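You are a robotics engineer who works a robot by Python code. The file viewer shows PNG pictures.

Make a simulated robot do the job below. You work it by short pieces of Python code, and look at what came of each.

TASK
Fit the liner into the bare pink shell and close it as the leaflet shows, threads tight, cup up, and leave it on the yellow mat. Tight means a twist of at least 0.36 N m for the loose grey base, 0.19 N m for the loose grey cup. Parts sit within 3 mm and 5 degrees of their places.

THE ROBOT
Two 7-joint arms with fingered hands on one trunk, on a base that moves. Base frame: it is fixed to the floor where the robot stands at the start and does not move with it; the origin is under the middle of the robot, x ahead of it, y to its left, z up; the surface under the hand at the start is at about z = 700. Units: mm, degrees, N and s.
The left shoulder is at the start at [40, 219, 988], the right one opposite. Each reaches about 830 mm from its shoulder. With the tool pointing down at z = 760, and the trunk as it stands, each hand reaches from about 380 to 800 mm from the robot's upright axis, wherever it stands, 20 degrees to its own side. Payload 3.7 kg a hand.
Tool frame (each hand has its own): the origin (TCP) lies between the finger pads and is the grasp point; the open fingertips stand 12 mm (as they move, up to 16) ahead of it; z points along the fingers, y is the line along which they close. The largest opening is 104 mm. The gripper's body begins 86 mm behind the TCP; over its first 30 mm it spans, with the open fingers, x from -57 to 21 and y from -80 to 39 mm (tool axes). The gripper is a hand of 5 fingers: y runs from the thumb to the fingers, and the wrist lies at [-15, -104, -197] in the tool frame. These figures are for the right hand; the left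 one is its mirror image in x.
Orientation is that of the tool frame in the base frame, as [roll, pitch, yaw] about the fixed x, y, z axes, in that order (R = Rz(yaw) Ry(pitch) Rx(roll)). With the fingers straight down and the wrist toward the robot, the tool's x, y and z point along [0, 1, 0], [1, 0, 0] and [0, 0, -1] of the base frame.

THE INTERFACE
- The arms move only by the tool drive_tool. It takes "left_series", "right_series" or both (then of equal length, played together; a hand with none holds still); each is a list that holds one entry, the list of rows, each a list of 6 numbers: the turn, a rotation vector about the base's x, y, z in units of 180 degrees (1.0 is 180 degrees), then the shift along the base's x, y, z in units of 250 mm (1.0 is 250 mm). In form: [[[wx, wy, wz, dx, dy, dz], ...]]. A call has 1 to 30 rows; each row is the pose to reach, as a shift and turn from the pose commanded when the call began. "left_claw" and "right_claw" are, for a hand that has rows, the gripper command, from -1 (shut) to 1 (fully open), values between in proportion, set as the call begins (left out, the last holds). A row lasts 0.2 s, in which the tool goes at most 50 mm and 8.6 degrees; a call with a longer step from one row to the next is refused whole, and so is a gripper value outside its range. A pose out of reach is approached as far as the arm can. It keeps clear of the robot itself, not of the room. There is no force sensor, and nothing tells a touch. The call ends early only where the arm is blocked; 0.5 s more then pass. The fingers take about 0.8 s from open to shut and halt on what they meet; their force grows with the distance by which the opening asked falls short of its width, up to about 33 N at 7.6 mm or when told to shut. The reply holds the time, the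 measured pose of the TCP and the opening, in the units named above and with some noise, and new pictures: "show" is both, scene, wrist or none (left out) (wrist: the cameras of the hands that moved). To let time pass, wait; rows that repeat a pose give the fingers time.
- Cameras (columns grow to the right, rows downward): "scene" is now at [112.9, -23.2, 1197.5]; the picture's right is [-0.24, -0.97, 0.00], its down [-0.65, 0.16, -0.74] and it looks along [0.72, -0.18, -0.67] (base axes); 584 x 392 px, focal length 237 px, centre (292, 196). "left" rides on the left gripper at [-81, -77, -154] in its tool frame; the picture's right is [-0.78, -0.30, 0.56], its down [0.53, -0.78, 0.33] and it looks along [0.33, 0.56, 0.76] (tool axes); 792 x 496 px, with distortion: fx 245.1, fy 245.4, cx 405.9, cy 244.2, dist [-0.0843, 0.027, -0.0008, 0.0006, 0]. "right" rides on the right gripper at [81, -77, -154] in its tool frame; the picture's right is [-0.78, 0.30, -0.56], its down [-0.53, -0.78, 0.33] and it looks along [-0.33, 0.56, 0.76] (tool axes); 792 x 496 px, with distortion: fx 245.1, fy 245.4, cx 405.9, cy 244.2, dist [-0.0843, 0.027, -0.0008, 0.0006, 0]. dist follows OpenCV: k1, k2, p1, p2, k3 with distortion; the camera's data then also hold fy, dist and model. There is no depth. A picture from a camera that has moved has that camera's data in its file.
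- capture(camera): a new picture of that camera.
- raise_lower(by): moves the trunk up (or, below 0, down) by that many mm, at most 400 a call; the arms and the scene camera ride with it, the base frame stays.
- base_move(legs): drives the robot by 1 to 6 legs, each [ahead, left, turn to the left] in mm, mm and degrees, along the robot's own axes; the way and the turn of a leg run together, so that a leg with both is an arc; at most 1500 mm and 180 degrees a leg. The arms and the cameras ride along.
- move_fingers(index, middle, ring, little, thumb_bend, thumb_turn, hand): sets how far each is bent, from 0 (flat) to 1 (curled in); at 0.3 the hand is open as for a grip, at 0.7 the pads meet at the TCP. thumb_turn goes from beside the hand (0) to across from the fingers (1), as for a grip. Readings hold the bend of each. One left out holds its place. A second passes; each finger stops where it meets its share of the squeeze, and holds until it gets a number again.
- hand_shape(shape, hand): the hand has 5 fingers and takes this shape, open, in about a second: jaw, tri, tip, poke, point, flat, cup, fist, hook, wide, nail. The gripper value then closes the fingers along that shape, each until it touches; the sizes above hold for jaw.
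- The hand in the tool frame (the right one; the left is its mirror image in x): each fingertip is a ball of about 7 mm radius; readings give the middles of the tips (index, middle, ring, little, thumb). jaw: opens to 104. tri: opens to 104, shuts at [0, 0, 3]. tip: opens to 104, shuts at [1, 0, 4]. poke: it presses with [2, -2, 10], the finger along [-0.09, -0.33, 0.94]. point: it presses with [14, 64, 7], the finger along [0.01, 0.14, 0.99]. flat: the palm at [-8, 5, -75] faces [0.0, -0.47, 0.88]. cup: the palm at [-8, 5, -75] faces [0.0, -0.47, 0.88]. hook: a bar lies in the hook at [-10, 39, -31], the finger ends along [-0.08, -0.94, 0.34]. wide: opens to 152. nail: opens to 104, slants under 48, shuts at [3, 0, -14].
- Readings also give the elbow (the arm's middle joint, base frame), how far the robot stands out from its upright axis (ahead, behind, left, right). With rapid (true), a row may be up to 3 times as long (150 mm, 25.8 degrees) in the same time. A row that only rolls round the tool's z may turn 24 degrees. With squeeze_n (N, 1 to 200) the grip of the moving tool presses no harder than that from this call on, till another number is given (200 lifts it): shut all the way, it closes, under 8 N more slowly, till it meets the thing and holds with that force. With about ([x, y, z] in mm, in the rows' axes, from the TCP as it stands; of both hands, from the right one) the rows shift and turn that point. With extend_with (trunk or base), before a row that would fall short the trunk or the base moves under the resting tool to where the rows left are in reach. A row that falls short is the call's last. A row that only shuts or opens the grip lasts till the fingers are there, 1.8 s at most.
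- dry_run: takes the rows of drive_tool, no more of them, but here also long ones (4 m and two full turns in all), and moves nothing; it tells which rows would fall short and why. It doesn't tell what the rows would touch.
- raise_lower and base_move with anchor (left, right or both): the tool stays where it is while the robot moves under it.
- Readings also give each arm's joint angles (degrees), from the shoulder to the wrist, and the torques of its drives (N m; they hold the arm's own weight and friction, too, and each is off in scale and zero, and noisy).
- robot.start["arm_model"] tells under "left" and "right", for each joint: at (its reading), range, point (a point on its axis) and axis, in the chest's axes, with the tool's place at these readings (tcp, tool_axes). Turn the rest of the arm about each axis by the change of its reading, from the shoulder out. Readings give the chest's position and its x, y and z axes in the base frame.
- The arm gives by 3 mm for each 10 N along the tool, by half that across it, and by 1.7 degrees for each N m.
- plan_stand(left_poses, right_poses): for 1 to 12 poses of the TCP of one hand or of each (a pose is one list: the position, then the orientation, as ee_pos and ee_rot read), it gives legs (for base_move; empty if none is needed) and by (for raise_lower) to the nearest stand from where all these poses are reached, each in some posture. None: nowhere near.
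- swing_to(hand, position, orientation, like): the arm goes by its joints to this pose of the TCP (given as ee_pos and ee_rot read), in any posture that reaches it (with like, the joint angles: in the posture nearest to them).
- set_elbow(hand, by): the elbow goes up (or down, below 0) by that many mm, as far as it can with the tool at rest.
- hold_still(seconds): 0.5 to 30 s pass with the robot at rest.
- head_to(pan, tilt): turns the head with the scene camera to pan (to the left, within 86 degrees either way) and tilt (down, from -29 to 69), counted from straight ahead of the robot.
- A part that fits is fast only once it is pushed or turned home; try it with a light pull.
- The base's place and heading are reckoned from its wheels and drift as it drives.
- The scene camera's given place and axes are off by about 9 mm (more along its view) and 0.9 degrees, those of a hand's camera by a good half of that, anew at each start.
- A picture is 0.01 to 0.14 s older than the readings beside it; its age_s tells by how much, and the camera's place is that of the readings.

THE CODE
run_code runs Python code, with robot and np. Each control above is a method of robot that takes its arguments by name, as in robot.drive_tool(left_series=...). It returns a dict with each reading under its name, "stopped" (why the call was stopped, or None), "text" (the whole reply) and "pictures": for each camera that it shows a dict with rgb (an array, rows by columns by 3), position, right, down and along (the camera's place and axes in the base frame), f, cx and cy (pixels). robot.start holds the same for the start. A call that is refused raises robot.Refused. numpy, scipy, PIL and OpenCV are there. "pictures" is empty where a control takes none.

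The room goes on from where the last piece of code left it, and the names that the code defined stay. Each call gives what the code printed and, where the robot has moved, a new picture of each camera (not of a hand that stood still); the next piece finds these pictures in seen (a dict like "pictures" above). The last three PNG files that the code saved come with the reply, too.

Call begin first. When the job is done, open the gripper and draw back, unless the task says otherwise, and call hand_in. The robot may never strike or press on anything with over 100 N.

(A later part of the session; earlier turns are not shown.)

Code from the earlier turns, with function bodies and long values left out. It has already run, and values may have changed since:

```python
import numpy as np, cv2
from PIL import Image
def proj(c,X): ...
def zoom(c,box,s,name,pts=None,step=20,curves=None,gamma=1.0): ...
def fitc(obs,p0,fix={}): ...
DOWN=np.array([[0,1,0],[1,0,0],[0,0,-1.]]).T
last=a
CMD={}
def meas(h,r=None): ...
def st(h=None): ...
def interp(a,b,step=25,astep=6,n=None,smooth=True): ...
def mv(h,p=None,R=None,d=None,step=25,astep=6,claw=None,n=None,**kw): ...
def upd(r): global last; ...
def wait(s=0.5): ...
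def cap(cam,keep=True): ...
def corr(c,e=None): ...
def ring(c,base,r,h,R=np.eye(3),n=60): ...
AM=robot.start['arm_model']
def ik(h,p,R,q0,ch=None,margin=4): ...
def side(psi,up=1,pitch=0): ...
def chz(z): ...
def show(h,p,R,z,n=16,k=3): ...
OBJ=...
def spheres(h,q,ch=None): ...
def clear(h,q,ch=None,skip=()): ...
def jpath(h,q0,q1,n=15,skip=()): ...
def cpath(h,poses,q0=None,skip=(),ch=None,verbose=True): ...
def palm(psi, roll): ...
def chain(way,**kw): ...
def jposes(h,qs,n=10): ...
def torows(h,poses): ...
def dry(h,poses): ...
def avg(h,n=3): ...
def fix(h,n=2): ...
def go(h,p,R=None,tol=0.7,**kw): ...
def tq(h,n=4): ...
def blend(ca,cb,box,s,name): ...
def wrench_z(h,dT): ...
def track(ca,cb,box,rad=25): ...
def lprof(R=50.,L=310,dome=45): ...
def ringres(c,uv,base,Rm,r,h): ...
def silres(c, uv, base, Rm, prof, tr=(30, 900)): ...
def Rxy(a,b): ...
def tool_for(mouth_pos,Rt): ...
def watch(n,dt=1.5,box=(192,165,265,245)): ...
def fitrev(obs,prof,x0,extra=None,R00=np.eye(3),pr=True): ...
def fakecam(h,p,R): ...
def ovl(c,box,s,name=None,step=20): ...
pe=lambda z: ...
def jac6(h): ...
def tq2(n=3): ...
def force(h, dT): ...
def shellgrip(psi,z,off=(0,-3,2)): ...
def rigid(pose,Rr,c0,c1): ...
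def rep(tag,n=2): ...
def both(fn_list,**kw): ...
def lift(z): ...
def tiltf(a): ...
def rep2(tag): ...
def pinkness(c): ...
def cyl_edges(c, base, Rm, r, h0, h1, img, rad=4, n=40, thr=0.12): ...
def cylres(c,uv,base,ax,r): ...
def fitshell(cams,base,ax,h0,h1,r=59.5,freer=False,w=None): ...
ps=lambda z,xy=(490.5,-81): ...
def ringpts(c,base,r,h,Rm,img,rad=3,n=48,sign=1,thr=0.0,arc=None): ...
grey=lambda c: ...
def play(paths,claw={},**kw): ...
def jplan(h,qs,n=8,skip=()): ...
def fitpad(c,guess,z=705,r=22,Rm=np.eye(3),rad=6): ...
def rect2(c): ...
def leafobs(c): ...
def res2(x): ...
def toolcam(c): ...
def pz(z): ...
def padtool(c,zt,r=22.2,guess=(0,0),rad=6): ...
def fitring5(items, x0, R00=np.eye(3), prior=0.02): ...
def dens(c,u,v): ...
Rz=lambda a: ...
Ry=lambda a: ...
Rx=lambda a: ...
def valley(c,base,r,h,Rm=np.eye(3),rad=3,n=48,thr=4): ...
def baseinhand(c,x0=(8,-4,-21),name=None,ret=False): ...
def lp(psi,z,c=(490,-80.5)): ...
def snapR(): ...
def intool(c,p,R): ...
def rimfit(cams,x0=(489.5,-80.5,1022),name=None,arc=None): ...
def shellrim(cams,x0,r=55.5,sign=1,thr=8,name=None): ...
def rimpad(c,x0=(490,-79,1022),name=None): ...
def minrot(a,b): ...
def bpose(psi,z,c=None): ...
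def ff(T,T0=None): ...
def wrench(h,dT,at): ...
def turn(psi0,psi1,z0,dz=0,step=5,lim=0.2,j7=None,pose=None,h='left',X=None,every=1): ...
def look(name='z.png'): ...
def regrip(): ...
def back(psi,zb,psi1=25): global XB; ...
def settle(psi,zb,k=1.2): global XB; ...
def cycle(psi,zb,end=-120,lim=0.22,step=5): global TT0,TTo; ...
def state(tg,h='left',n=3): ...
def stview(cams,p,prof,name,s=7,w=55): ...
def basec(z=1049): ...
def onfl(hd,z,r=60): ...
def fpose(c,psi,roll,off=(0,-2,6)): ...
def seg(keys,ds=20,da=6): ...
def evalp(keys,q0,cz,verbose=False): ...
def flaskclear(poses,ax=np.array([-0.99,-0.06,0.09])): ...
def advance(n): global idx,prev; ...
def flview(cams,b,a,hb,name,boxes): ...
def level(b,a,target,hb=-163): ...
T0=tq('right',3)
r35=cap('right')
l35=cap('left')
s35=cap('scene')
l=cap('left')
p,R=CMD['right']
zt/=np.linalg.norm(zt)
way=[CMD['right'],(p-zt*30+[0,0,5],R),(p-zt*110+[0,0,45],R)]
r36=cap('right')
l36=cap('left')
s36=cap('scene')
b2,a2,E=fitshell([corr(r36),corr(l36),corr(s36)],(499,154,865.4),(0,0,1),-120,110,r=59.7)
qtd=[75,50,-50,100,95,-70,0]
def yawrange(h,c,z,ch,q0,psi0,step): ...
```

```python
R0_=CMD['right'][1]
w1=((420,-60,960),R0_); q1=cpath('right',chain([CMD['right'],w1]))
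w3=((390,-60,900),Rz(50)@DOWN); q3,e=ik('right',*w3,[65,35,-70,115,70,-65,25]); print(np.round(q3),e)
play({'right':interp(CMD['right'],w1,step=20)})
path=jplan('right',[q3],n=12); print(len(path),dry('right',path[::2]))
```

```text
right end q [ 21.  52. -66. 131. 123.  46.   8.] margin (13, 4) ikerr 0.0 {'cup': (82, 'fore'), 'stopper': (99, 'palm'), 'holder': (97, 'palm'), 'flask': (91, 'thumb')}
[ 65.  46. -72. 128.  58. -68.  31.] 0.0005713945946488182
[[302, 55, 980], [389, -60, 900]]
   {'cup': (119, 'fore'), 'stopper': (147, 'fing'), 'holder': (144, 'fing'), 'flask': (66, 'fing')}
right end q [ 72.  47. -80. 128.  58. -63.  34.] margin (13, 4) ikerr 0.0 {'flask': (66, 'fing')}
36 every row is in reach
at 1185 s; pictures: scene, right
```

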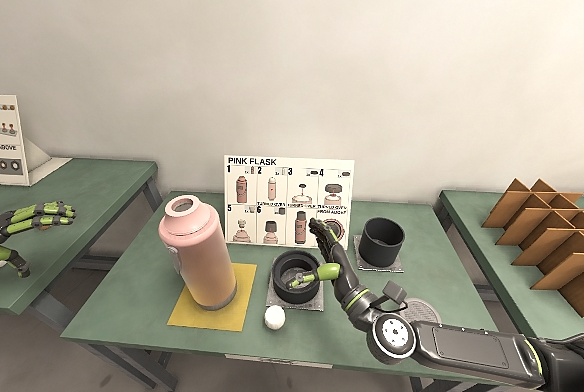

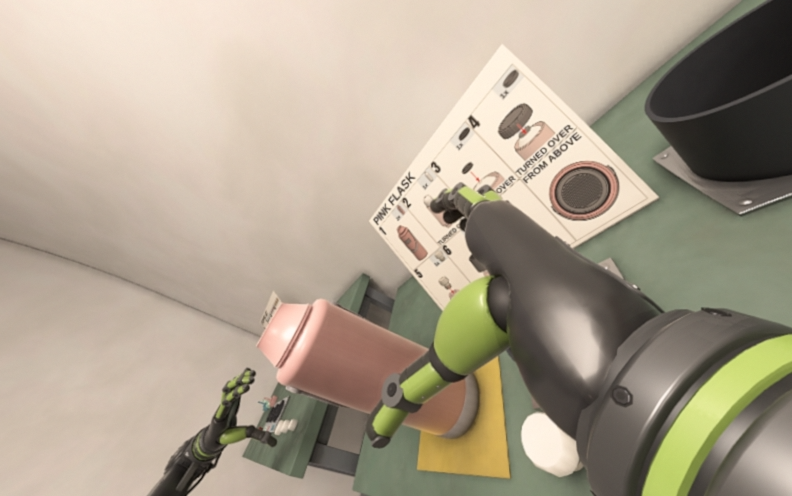

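```python
def trace(h,path,every=4):
    q=np.array(last[h+'_joint angles']); 
    for k,(p,R) in enumerate(path):
        q,e=ik(h,p,R,q); S=[(s[0][0]-s[1],s[2]) for s in spheres(h,q) if s[2] not in('upper',) and s[0][2]+s[1]>980 and abs(s[0][1])<170+s[1]]
        if k%every==0 or k==len(path)-1: print(k,np.round(p),np.round(q),round(e,3),[(round(v),n) for v,n in sorted(S)[:1]])
trace('right',path)
n=len(path); pathb=[(np.array(w1[0])+(np.array(w3[0])-np.array(w1[0]))*(k+1)/n+np.array([20,0,0])*np.sin(np.pi*(k+1)/n),R) for k,(p,R) in enumerate(path)]
trace('right',pathb); cpath('right',pathb); print(dry('right',pathb[1::2]))
```

```text
0 [414. -49. 969.] [ 23.  52. -67. 131. 121.  43.   9.] 0.0 [(185, 'fore')]
4 [389.  -8. 998.] [ 27.  51. -67. 130. 113.  30.  12.] 0.0 [(201, 'fore')]
8 [ 357.   25. 1011.] [ 32.  50. -68. 130. 106.  17.  14.] 0.0 [(216, 'fore')]
12 [ 328.   45. 1005.] [ 36.  50. -67. 130.  99.   4.  17.] 0.0 [(224, 'cam')]
16 [306.  54. 986.] [ 43.  49. -70. 129.  94.  -7.  18.] 0.0 [(218, 'cam')]
20 [297.  51. 959.] [ 50.  49. -73. 129.  86. -18.  22.] 0.0 [(214, 'cam')]
24 [306.  34. 931.] [ 56.  49. -75. 129.  78. -30.  25.] 0.0 [(216, 'cam')]
28 [328.   7. 908.] [ 62.  48. -77. 129.  71. -42.  28.] 0.0 [(221, 'cam')]
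32 [360. -29. 897.] [ 67.  47. -79. 128.  64. -54.  31.] 0.0 [(233, 'cam')]
35 [389. -60. 900.] [ 72.  47. -80. 128.  58. -63.  34.] 0.0 [(245, 'cam')]
0 [421. -60. 958.] [ 22.  53. -66. 128. 117.  41.  14.] 0.0 [(234, 'cam')]
4 [424. -60. 952.] [ 25.  55. -65. 118.  83.  27.  47.] 0.0 [(274, 'cam')]
8 [427. -60. 945.] [ 41.  57. -78. 108.  51.  31.  78.] 0.0 [(456, 'fing')]
12 [427. -60. 938.] [ 56.  57. -91. 101.  32.  35.  94.] 0.0 [(406, 'palm')]
16 [426. -60. 932.] [  69.   55. -100.   98.   18.   37.  103.] 0.0 [(393, 'palm')]
20 [422. -60. 925.] [  81.   54. -109.   99.    5.   35.  111.] 0.0 [(399, 'palm')]
24 [416. -60. 918.] [  96.   52. -120.  105.   -7.   27.  119.] 0.0 [(325, 'cam')]
28 [407. -60. 912.] [ 112.   45. -136.  113.  -16.   15.  129.] 0.0 [(301, 'cam')]
32 [398. -60. 905.] [ 119.   38. -142.  116.  -37.    9.  151.] 0.119 [(288, 'cam')]
35 [390. -60. 900.] [ 119.   36. -142.  115.  -39.   11.  151.] 0.311 [(291, 'cam')]
right end q [ 119.   36. -142.  115.  -39.   11.  151.] margin (5, 3) ikerr 0.311 {'cup': (67, 'fore'), 'flask': (88, 'fing')}
every row is in reach
at 1185 s; pictures: scene
```

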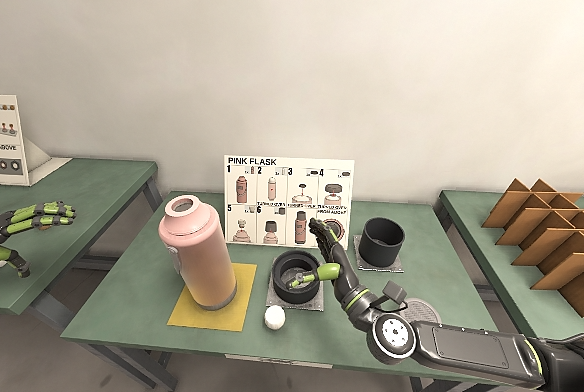

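```python
upd(robot.hand_shape(shape='tri',hand='right')); print(last['right_fingertips'])
play({'right':path[:18]},{'right':0.5}); print(last['right_joint angles'])
play({'right':path[18:]}); st('right'); print(last['right_fingertips'])
```

```text
[[9.2, 59.3, 2.2], [-9.3, 59.7, 3.1], [-24.9, -7.4, -49.7], [-37.3, -8.4, -55.8], [1.5, -60.7, 0.8]]
[43.4, 49.3, -69.8, 129.9, 89.4, -10.0, 20.2]
right pos [390.4 -60.1 900.4] rpy [179.7  -0.1 140. ] w 75.6 err [1.47 0.21 0.82] [ 0.26 -0.1  -0.01] 
   q [70.4, 47.0, -78.1, 128.6, 58.3, -63.9, 33.5] tq [12.19, 2.13, 5.02, 1.49, -0.32, 0.59, 0.01] bend [0.4, 0.4, 0.95, 0.96, 0.41, 0.99] elbow [261.9, -434.7, 1071.5]
[[9.1, 45.4, 3.9], [-8.8, 45.8, 2.2], [-25.4, -6.7, -55.1], [-37.8, -8.1, -60.7], [0.1, -46.8, 3.4]]
at 1194 s; pictures: scene, right
```

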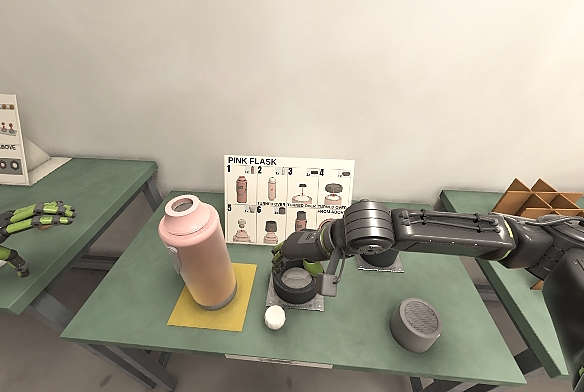

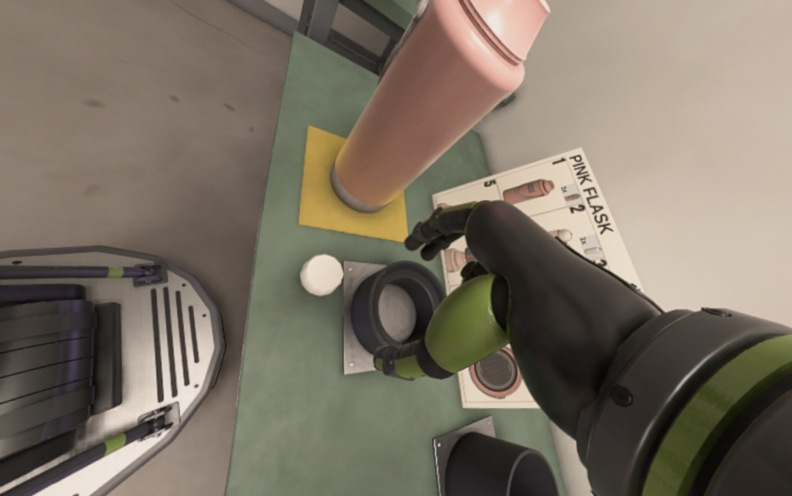

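```python
Rs=Rz(55)@DOWN; SP=np.array([384.3,-2.6])
way=[CMD['right'],((*SP,840),Rs),((*SP,785),Rs)]; cpath('right',chain(way+[((*SP,742),Rs)]),skip=('stopper',))
play({'right':chain(way,step=15)}); go('right',(*SP,785),Rs); r37=cap('right')
c=corr(r37); g_=cv2.GaussianBlur(c['rgb'].astype(np.float32).mean(2),(0,0),0.6)
u=proj(c,[*SP,753])[0]; zoom(c,(u[0]-70,u[1]-70,u[0]+70,u[1]+70),6,'z.png',curves=[ring(c,(*SP,0),22.8,753),ring(c,(*SP,0),25.9,731)],gamma=1.5)
v=((470,330,1075),Rz(-65)@Ry(-40)@DOWN); print(proj(fakecam('left',*v),[[498,154,1040],[498,154,1100]]),fakecam('left',*v)['position'])
way=[CMD['left'],((490,400,1040),v[1]),v]; cpath('left',chain(way)); play({'left':chain(way,step=20)}); wait(0.5); l37=cap('left'); st('left')
c=corr(l37); u=proj(c,[498,154,1020])[0]; zoom(c,(u[0]-70,u[1]-70,u[0]+70,u[1]+70),6,'z2.png',curves=[ring(c,(498,154,0),30,1041),ring(c,(498,154,0),20,1041)])
```

```text
right end q [ 54.  34. -89. 111.  37. -50.  32.] margin (17, 4) ikerr 0.0 {'table': (40, 'thumb'), 'stopper': (99, 'wrist'), 'holder': (35, 'fing'), 'flask': (46, 'fing')}
[[465.36 222.13]
 [439.86 186.9 ]] [ 329.83  438.94 1143.48]
left end q [ 54.  79. -45.  88. 153. -64. -72.] margin (11, 5) ikerr 0.001 {'flask': (99, 'fing')}
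left pos [ 469.8  330.2 1073.8] rpy [140.    0.1  25.2] w 151.7 err [-0.2  0.2 -1.2] [-0.04  0.09  0.2 ] 
   q [51.3, 78.8, -41.1, 87.9, 152.2, -63.8, -71.2] tq [7.54, 8.44, 6.82, 2.41, 0.95, 0.65, -0.12] bend [0.14, 0.16, 0.13, 0.0, 0.0, 1.0] elbow [103.9, 528.6, 1109.5]
at 1203 s; pictures: scene, right, left, z.png, z2.png
```

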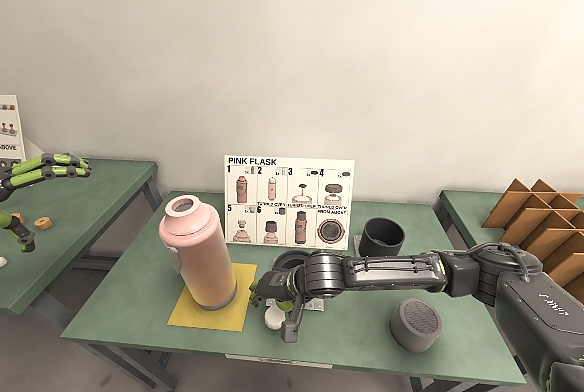

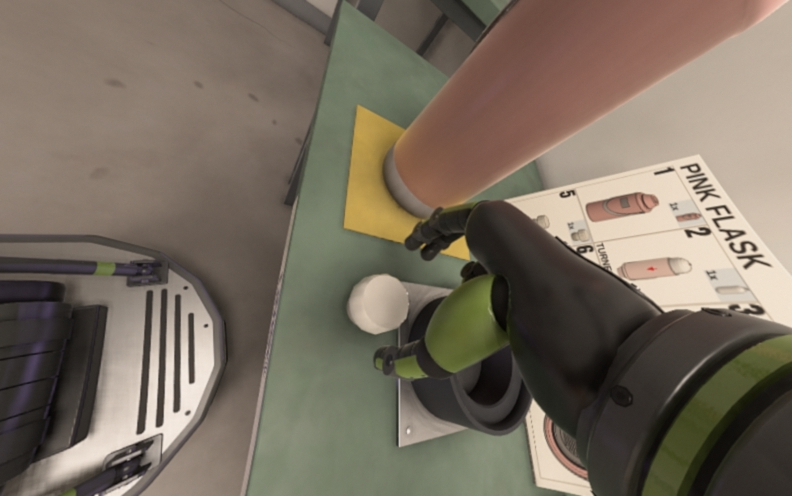

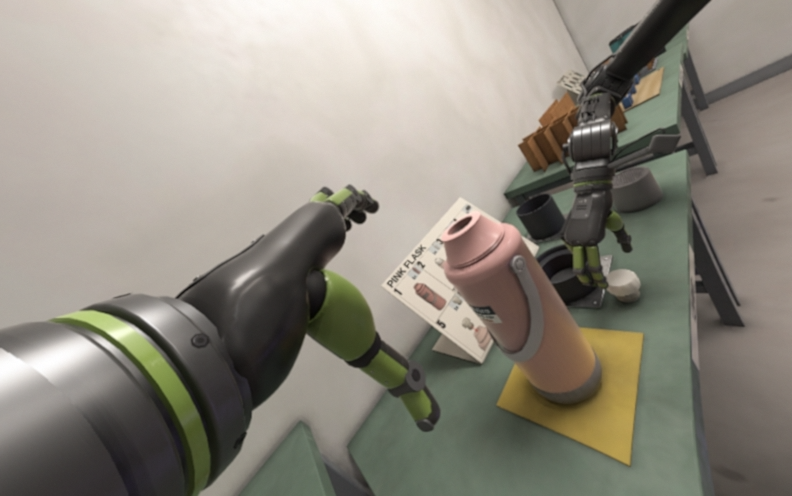

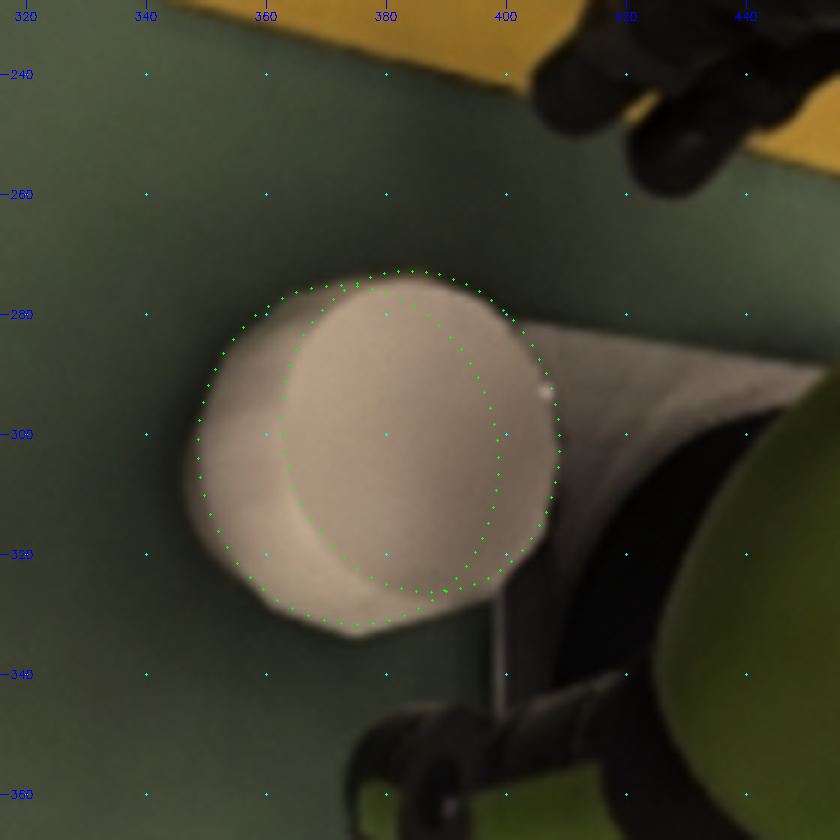

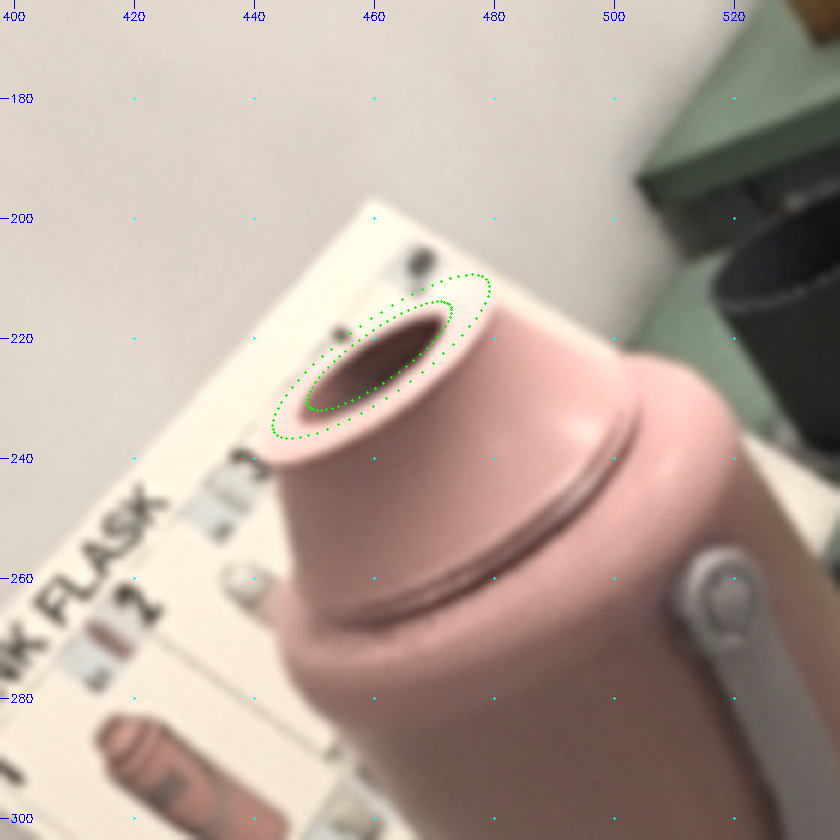

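```python
SP=np.array([383.6,-3.2]); mv('right',(*SP,760),Rs,step=10); go('right',(*SP,744.5),Rs); r38=cap('right')
mv('right',n=1,claw=0.2); print(last['right_width'])
mv('right',n=1,claw=-1,squeeze_n=6); wait(0.5); print(last['right_width'],last['right_fingertips'])
mv('right',n=1,claw=-1,squeeze_n=25); wait(0.5); print(last['right_width'],last['right_fingertips'],last['right_bend']); r39=cap('right'); pS,RS_=meas('right')
mv('right',d=[0,0,12],step=4); mv('right',d=[0,0,50],step=12); wait(0.5); r40=cap('right'); print(last['right_width'],last['right_fingertips'])
Image.fromarray(np.hstack([zoom(c,(340,220,470,370),4,None,gamma=1.2) for c in (r38,r39,r40)])).save('z.png')
```

```text
60.8
43.4 [[8.8, 28.4, 4.4], [-9.1, 28.9, 4.0], [-25.4, -7.4, -62.4], [-35.9, -6.4, -67.2], [-0.7, -29.3, 2.7]]
37.6 [[8.3, 26.8, 3.9], [-10.1, 28.4, 4.3], [-24.5, -5.2, -65.2], [-36.3, -5.8, -70.2], [0.5, -28.5, 2.9]] [0.54, 0.54, 1.0, 1.0, 0.55, 1.0]
37.5 [[8.3, 26.8, 3.9], [-10.1, 28.4, 4.3], [-24.5, -5.2, -65.2], [-36.3, -5.8, -70.2], [0.5, -28.5, 2.9]]
at 1216 s; pictures: scene, right, z.png
```

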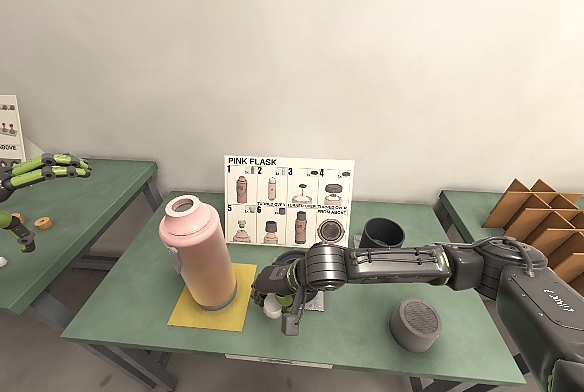

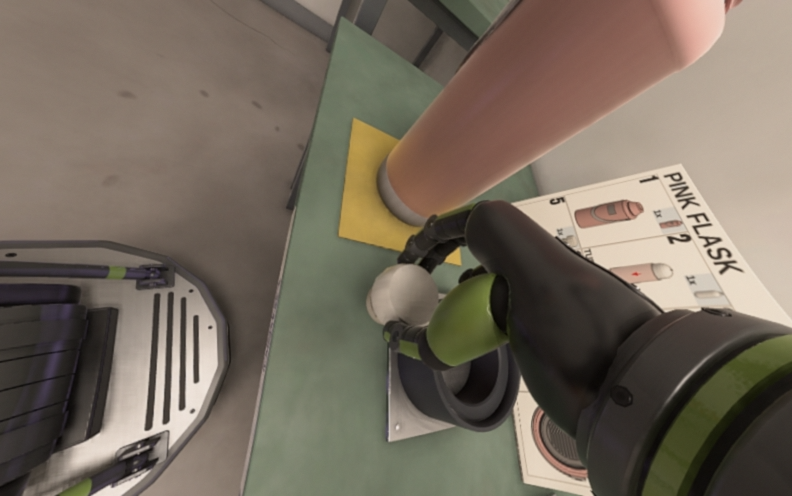

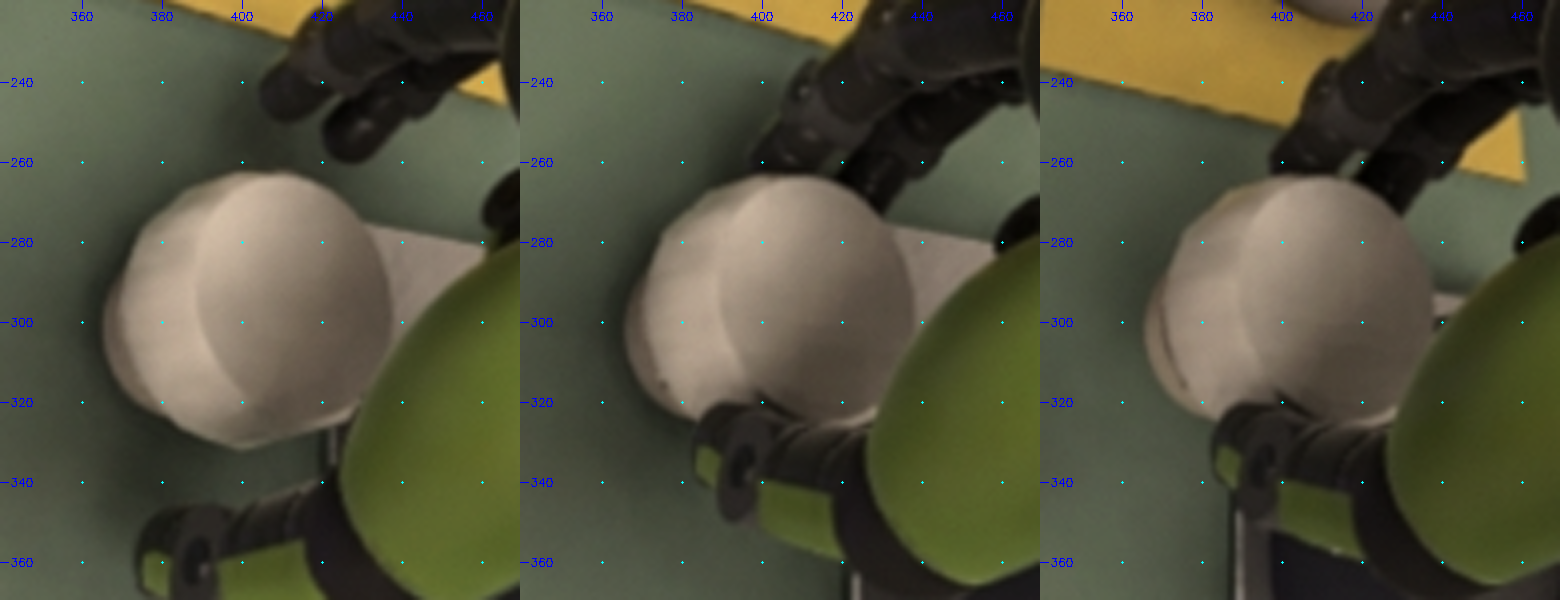

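```python
Rs=Rz(50)@DOWN
way=[CMD['right'],((400,-20,1000),Rs),((430,20,1120),Rs),((530,105,1115),Rs)]
cpath('right',chain(way+[((498,154,1115),Rs),((498,154,1050),Rs)]),skip=()); cpath('right',chain(way))
print(proj(fakecam('right',*way[-1]),[498,154,1038]))
play({'right':chain(way,step=20)}); wait(0.5); st('right'); r41=cap('right'); l41=cap('left'); s41=cap('scene')
c=corr(r41); u=proj(c,[498,154,1038])[0]; zoom(c,(u[0]-90,u[1]-90,u[0]+90,u[1]+90),5,'z.png',curves=[ring(c,(498,154,0),31,1038),ring(c,(498,154,0),20,1038)])
```

```text
right end q [ 93.   2. -74.  78.  73. -73.  27.] margin (19, 4) ikerr 0.0 {'stopper': (88, 'fing'), 'holder': (93, 'fing'), 'flask': (10, 'fing')}
right end q [ 98.   6. -69.  72.  80. -78.  17.] margin (19, 4) ikerr 0.0 {'stopper': (88, 'fing'), 'holder': (93, 'fing'), 'flask': (37, 'fing')}
[[322.73 261.93]]
right pos [ 531.7  106.4 1115.1] rpy [-179.9   -0.3  140. ] w 35.6 err [1.7 1.4 0.1] [0.12 0.29 0.  ] 
   q [98.0, 5.1, -68.1, 71.5, 79.6, -78.4, 17.4] tq [17.36, 1.84, 4.64, 0.13, -0.13, 0.72, 0.07] bend [0.54, 0.54, 1.0, 1.0, 0.55, 1.0] elbow [354.7, -228.6, 1196.6]
at 1222 s; pictures: scene, right, z.png
```

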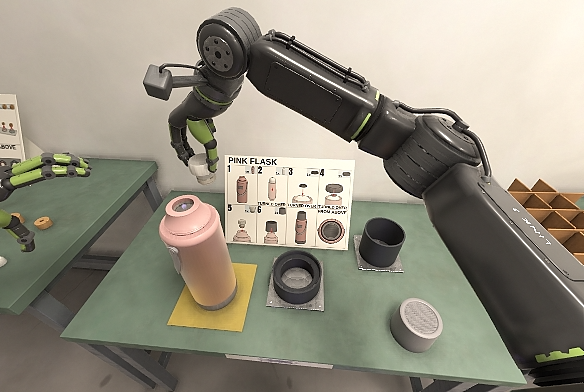

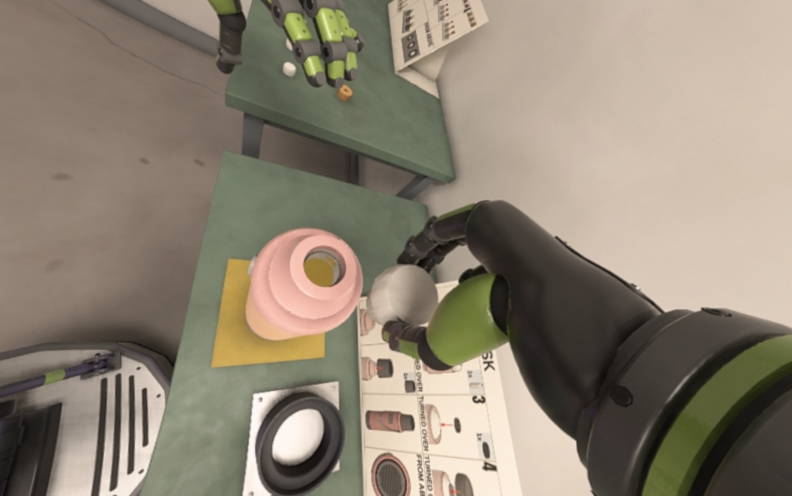

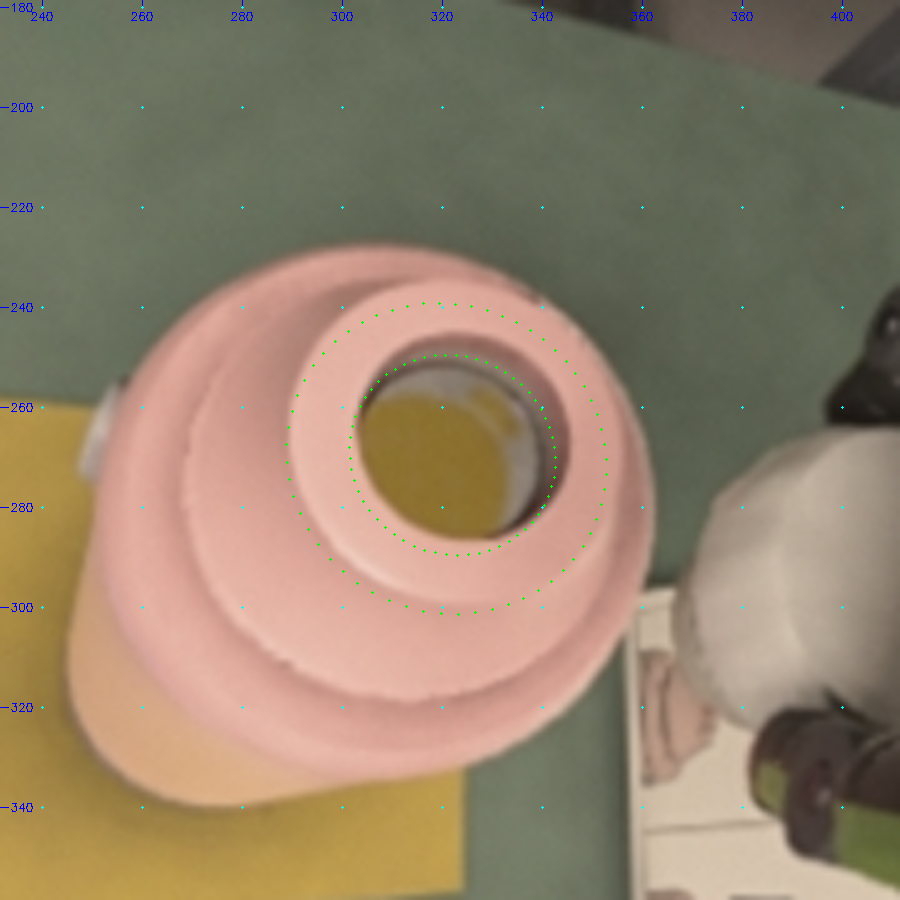

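```python
def mouth(cams,p0,fix={}):
    p=np.array(p0,float)
    for it in range(3):
        obs=[]
        for c in cams:
            g_=cv2.GaussianBlur(c['rgb'].astype(np.float32)[...,0],(0,0),0.5)
            obs.append((c,ringpts(c,(p[0],p[1],0),p[3],p[2],np.eye(3),g_,rad=(4,2,1.5)[it],n=48,sign=1,thr=6)))
        p,rms=fitc(obs,p,fix=fix)
    return p,round(rms,2),[len(o[1]) for o in obs]
C3=[corr(r41),corr(l41)]
print(mouth(C3,[499.5,157.5,1038,20.3])); print(mouth(C3[:1],[499.5,157.5,1038,20.3],{2:1038.5})); print(mouth(C3[1:],[499,156,1038,20.3],{3:20.3}))
XS_=np.array([-0.5,-0.7,0]); p,R=meas('right')
SPROF=[(22.8,-8.5),(25.9,13.5),(19,27.5),(19,35.5),(14.5,43)]
def stoverlay(c,p,R,s=8,w=45,X=XS_,Rt=np.eye(3),extra=[]):
    c=corr(c); u=proj(c,p+R@[0,0,20])[0]
    return zoom(c,(u[0]-w,u[1]-w,u[0]+w,u[1]+w),s,None,curves=[ring(c,p+R@X,r_,h_,R@Rt,n=36) for r_,h_ in SPROF]+[f(c) for f in extra],step=10)[:2*w*s-8,:2*w*s-8]
Image.fromarray(np.hstack([stoverlay(l41,p,R),stoverlay(s41,p,R)])).save('z.png')
```

```text
(array([ 500.35,  156.81, 1039.86,   20.75]), np.float64(0.28), [48, 48])
(array([ 500.85,  157.14, 1038.5 ,   21.  ]), np.float64(0.14), [48])
(array([ 503.95,  151.03, 1037.73,   20.3 ]), np.float64(0.1), [48])
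at 1222 s; pictures: z.png
```

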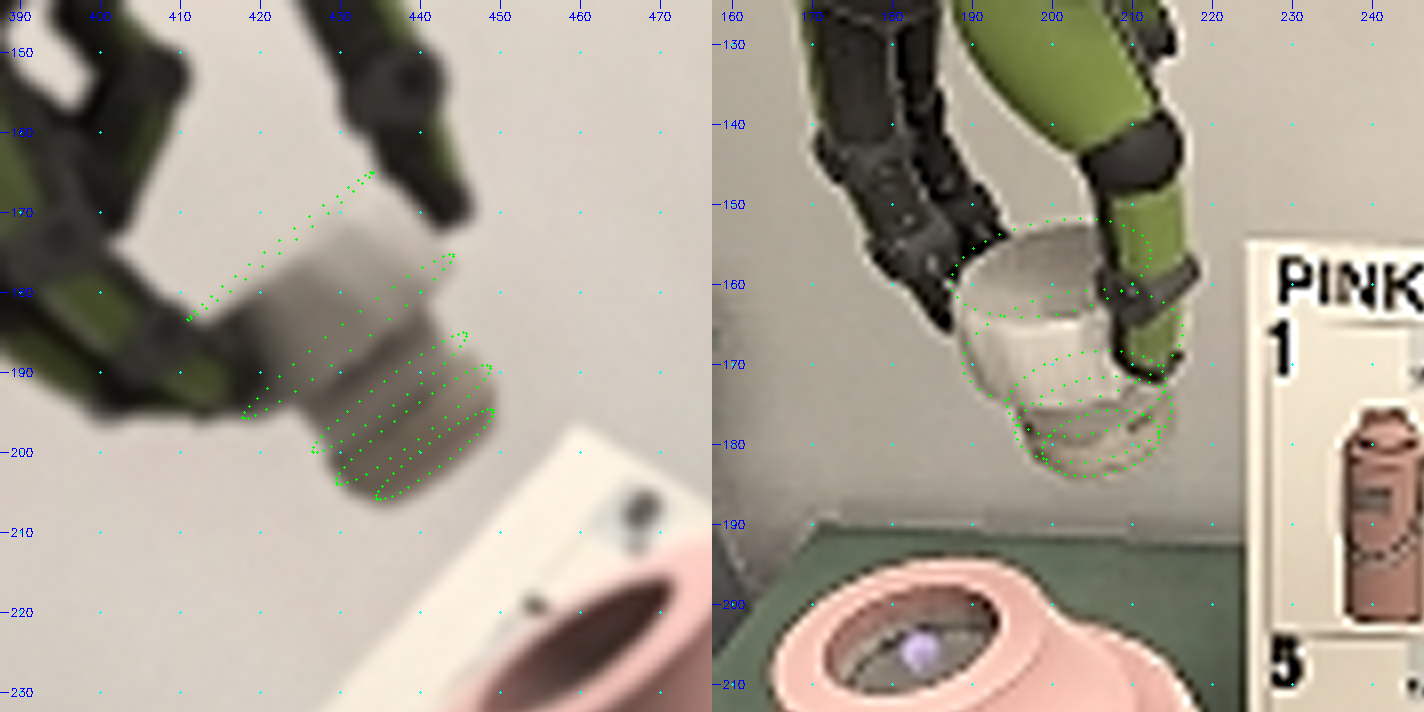

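```python
MC=np.array([500.4,156.7]); MZ=1039.8
def spose(zb,psi=50,c=None):
    R=Rz(psi)@DOWN; c=MC if c is None else c
    return np.array([c[0],c[1],zb])-R@np.array([-0.5,-0.7,43.5]),R
mv('right',*spose(MZ+25),step=12); go('right',*spose(MZ+6)); st('right')
r42=cap('right'); l42=cap('left'); s42=cap('scene'); p,R=meas('right')
ex=[lambda c:ring(c,(*MC,0),20.75,MZ,n=36)]
Image.fromarray(np.hstack([stoverlay(l42,p,R,extra=ex),stoverlay(s42,p,R,extra=ex)])).save('z.png')
Image.fromarray(stoverlay(r42,p,R,s=6,w=70,extra=ex)).save('z2.png')
```

```text
right pos [ 499.8  155.8 1089.3] rpy [179.9   0.1 139.9] w 36.6 err [-0.67 -1.76  0.  ] [ 0.01 -0.14 -0.1 ] 
   q [97.1, 0.2, -71.6, 74.5, 75.9, -75.9, 25.5] tq [16.7, 1.44, 4.75, 0.19, -0.14, 0.69, 0.06] bend [0.55, 0.54, 1.0, 1.0, 0.55, 1.0] elbow [356.9, -198.3, 1189.9]
at 1229 s; pictures: scene, right, z.png, z2.png
```

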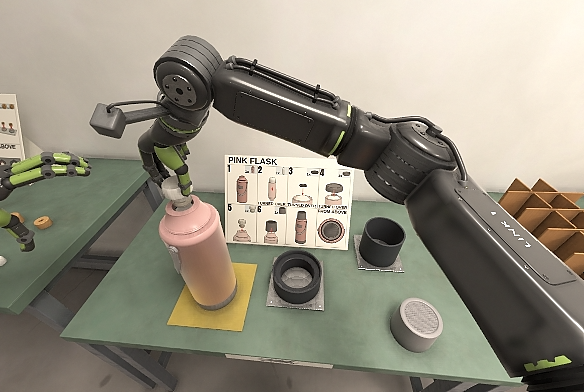

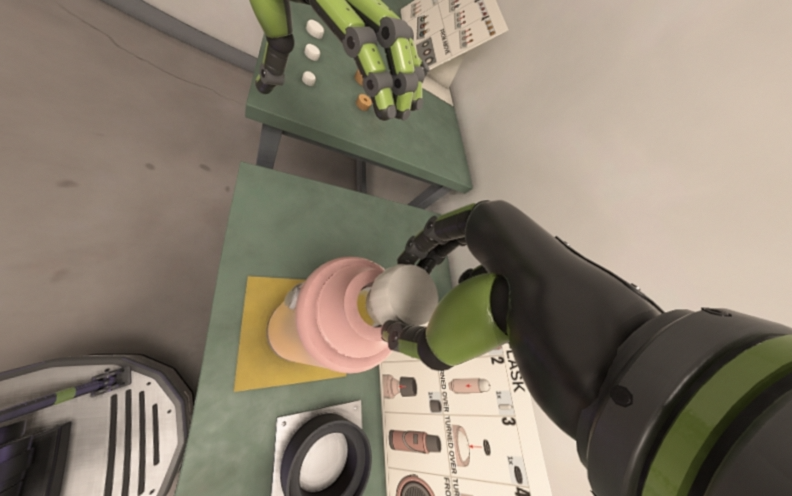

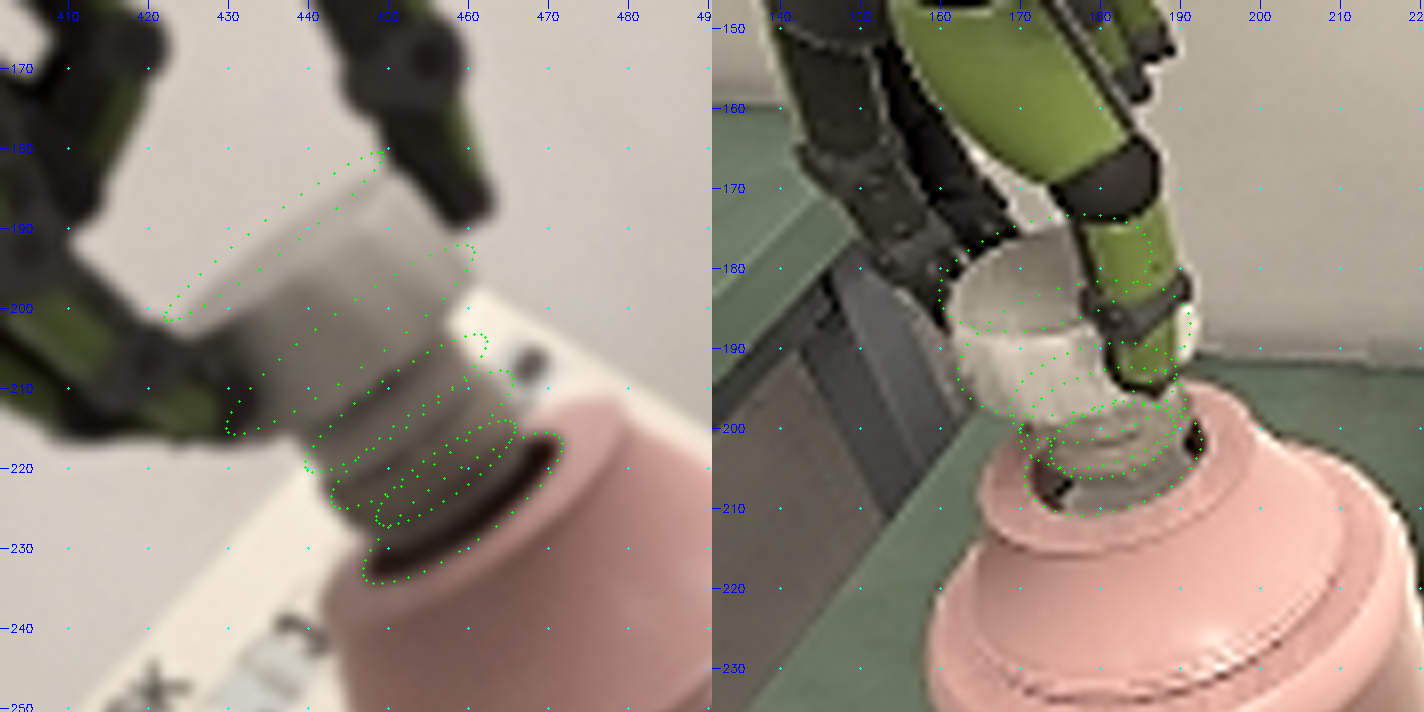

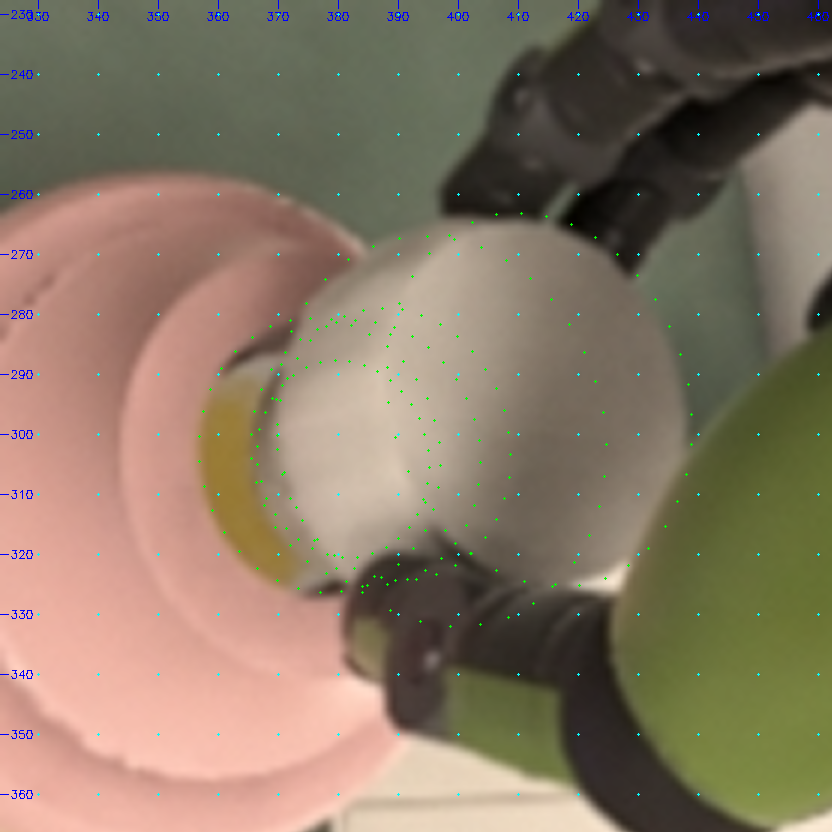

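```python
mv('right',*spose(MZ+3),n=1); T0=tq('right',3); fbox=(440,232,530,290)
def push(zs,flim=6):
    for z in zs:
        mv('right',*spose(MZ+z),n=1); T=tq('right',2); f=force('right',T-T0); p,R=meas('right'); b=p+R@np.array([-0.5,-0.7,43.5])
        l=cap('left',keep=False); r=cap('right',keep=False)
        print(z,np.round(b-[*MC,MZ],1),np.round(f,1),np.round(track(l42,l,fbox,6),1),np.round(track(r42,r,(385,262,425,315),6),1))
        if f[2]<-flim or np.hypot(f[0],f[1])>4: break
    return z
zl=push([0,-3,-6,-9,-12,-15,-17,-19,-21,-23,-25,-27,-29])
def stlook():
    r=cap('right'); l=cap('left'); s=cap('scene')
    Image.fromarray(np.hstack([zoom(l,(415,180,505,270),8,None,step=10),zoom(s,(140,160,230,250),8,None,step=10)])).save('z.png'); print(last['right_fingertips']); return r,l,s
r43,l43,s43=stlook()
```

```text
0 [-0.6 -0.2 -1.2] [-0.   0.1 -0.1] [-0. -0.  1.] [1.2 1.2 1. ]
-3 [-1.2 -0.3 -3.9] [ 0.3 -0.9 -2.4] [-0.2 -0.1  1. ] [1. 1. 1.]
-6 [-0.2 -0.3 -3.9] [ 0.9 -1.  -5.8] [-0.2 -0.1  1. ] [0.8 0.2 1. ]
-9 [-0.2  0.4 -4.9] [ 0.8 -1.6 -8.3] [-0.6 -0.2  1. ] [ 0.5 -0.2  1. ]
[[9.0, 26.6, 3.6], [-9.4, 27.5, 2.8], [-24.5, -5.2, -65.2], [-36.3, -5.8, -70.2], [0.8, -29.3, 2.7]]
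at 1237 s; pictures: scene, right, z.png
```

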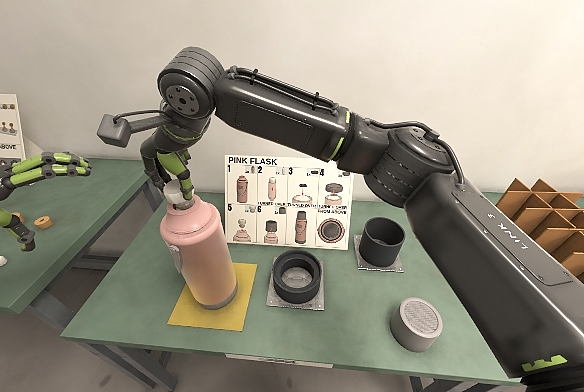

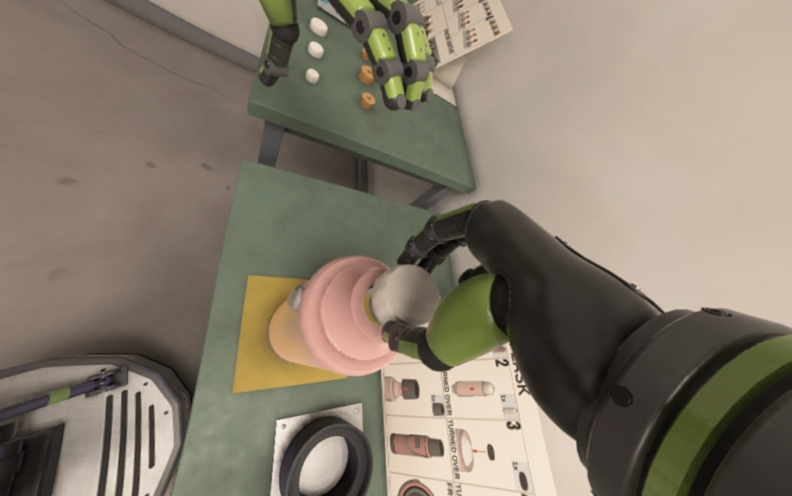

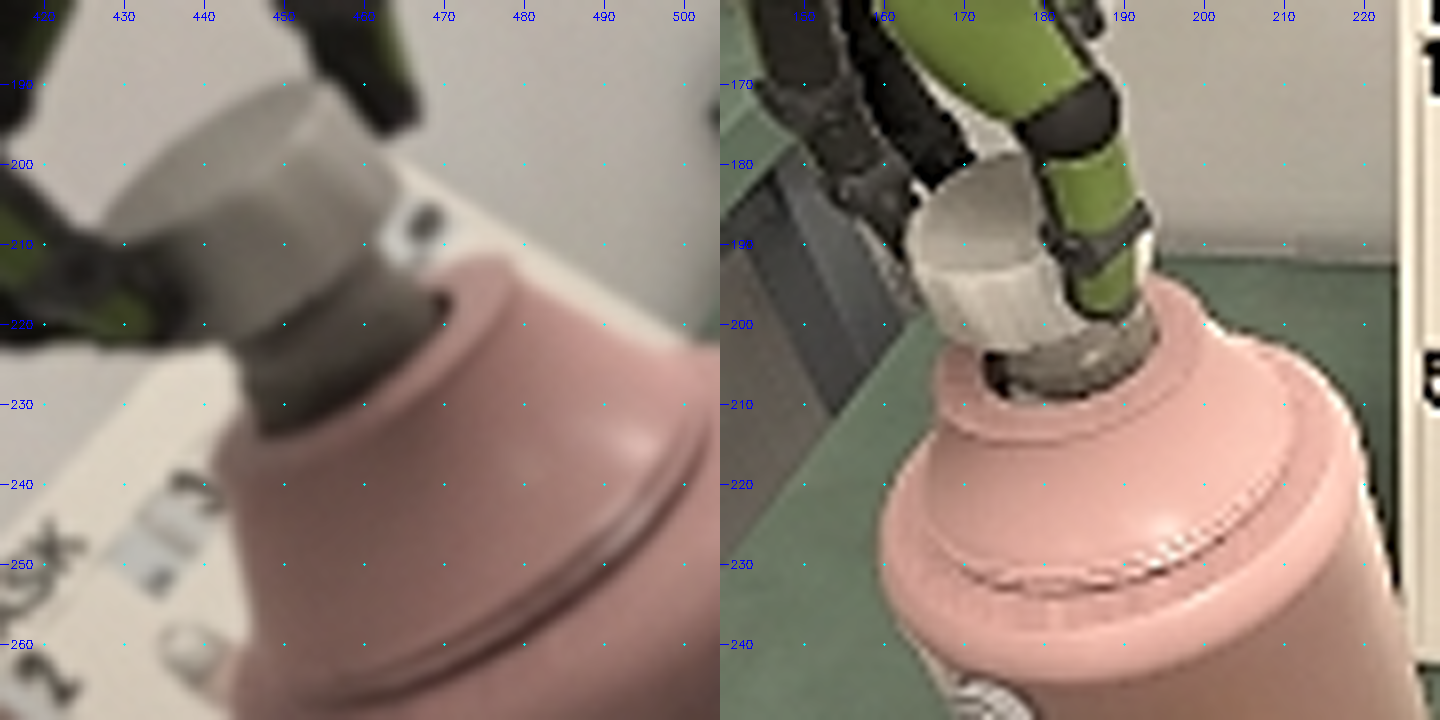

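```python
mv('right',*spose(MZ+0),n=2); MC=MC+[-1.6,0.6]; mv('right',*spose(MZ-0.5),n=2); wait(0.5); T0=tq('right',3)
r,l,s=stlook(); import shutil; shutil.copy('z.png','z2.png')
zl=push([-2,-4,-6,-8,-10,-13,-16,-19,-21,-23,-25,-27,-29],flim=5)
r43,l43,s43=stlook()
```

```text
[[9.0, 26.6, 3.6], [-9.4, 27.5, 2.8], [-24.5, -5.2, -65.2], [-36.3, -5.8, -70.2], [0.7, -29.2, 3.2]]
-2 [-0.3 -2.3 -2.8] [-0.1 -0.4  0.6] [-0.3 -0.3  1. ] [0.7 0.8 1. ]
-4 [-0.1 -1.3 -6.2] [-0.5 -0.8  1.3] [-0.3 -0.3  1. ] [0.6 0.8 1. ]
-6 [ 0.2 -1.2 -7. ] [0.  0.1 0.1] [-0.3 -0.3  1. ] [0.6 0.8 1. ]
-8 [-0.8 -0.5 -9.3] [-0.1 -0.3  0.5] [-0.3 -0.2  1. ] [0.6 0.8 1. ]
-10 [ -1.   -0.  -11.3] [-0.1 -0.4  0.6] [-0.3 -0.2  1. ] [0.7 0.9 1. ]
-13 [ -0.6  -0.3 -15. ] [-0.1 -0.2  0.6] [-0.3 -0.2  1. ] [0.8 0.9 1. ]
-16 [ -0.7  -0.2 -16.7] [-0.1 -0.3 -1.5] [-0.3 -0.2  1. ] [1.  0.8 1. ]
-19 [ -0.9  -0.3 -17.1] [ 0.  -1.5 -5.4] [-0.4 -0.2  1. ] [1.1 0.6 1. ]
[[8.0, 26.5, 3.8], [-9.4, 27.9, 3.9], [-24.5, -5.2, -65.2], [-36.3, -5.8, -70.2], [0.7, -29.2, 3.2]]
at 1253 s; pictures: scene, right, z2.png, z.png
```

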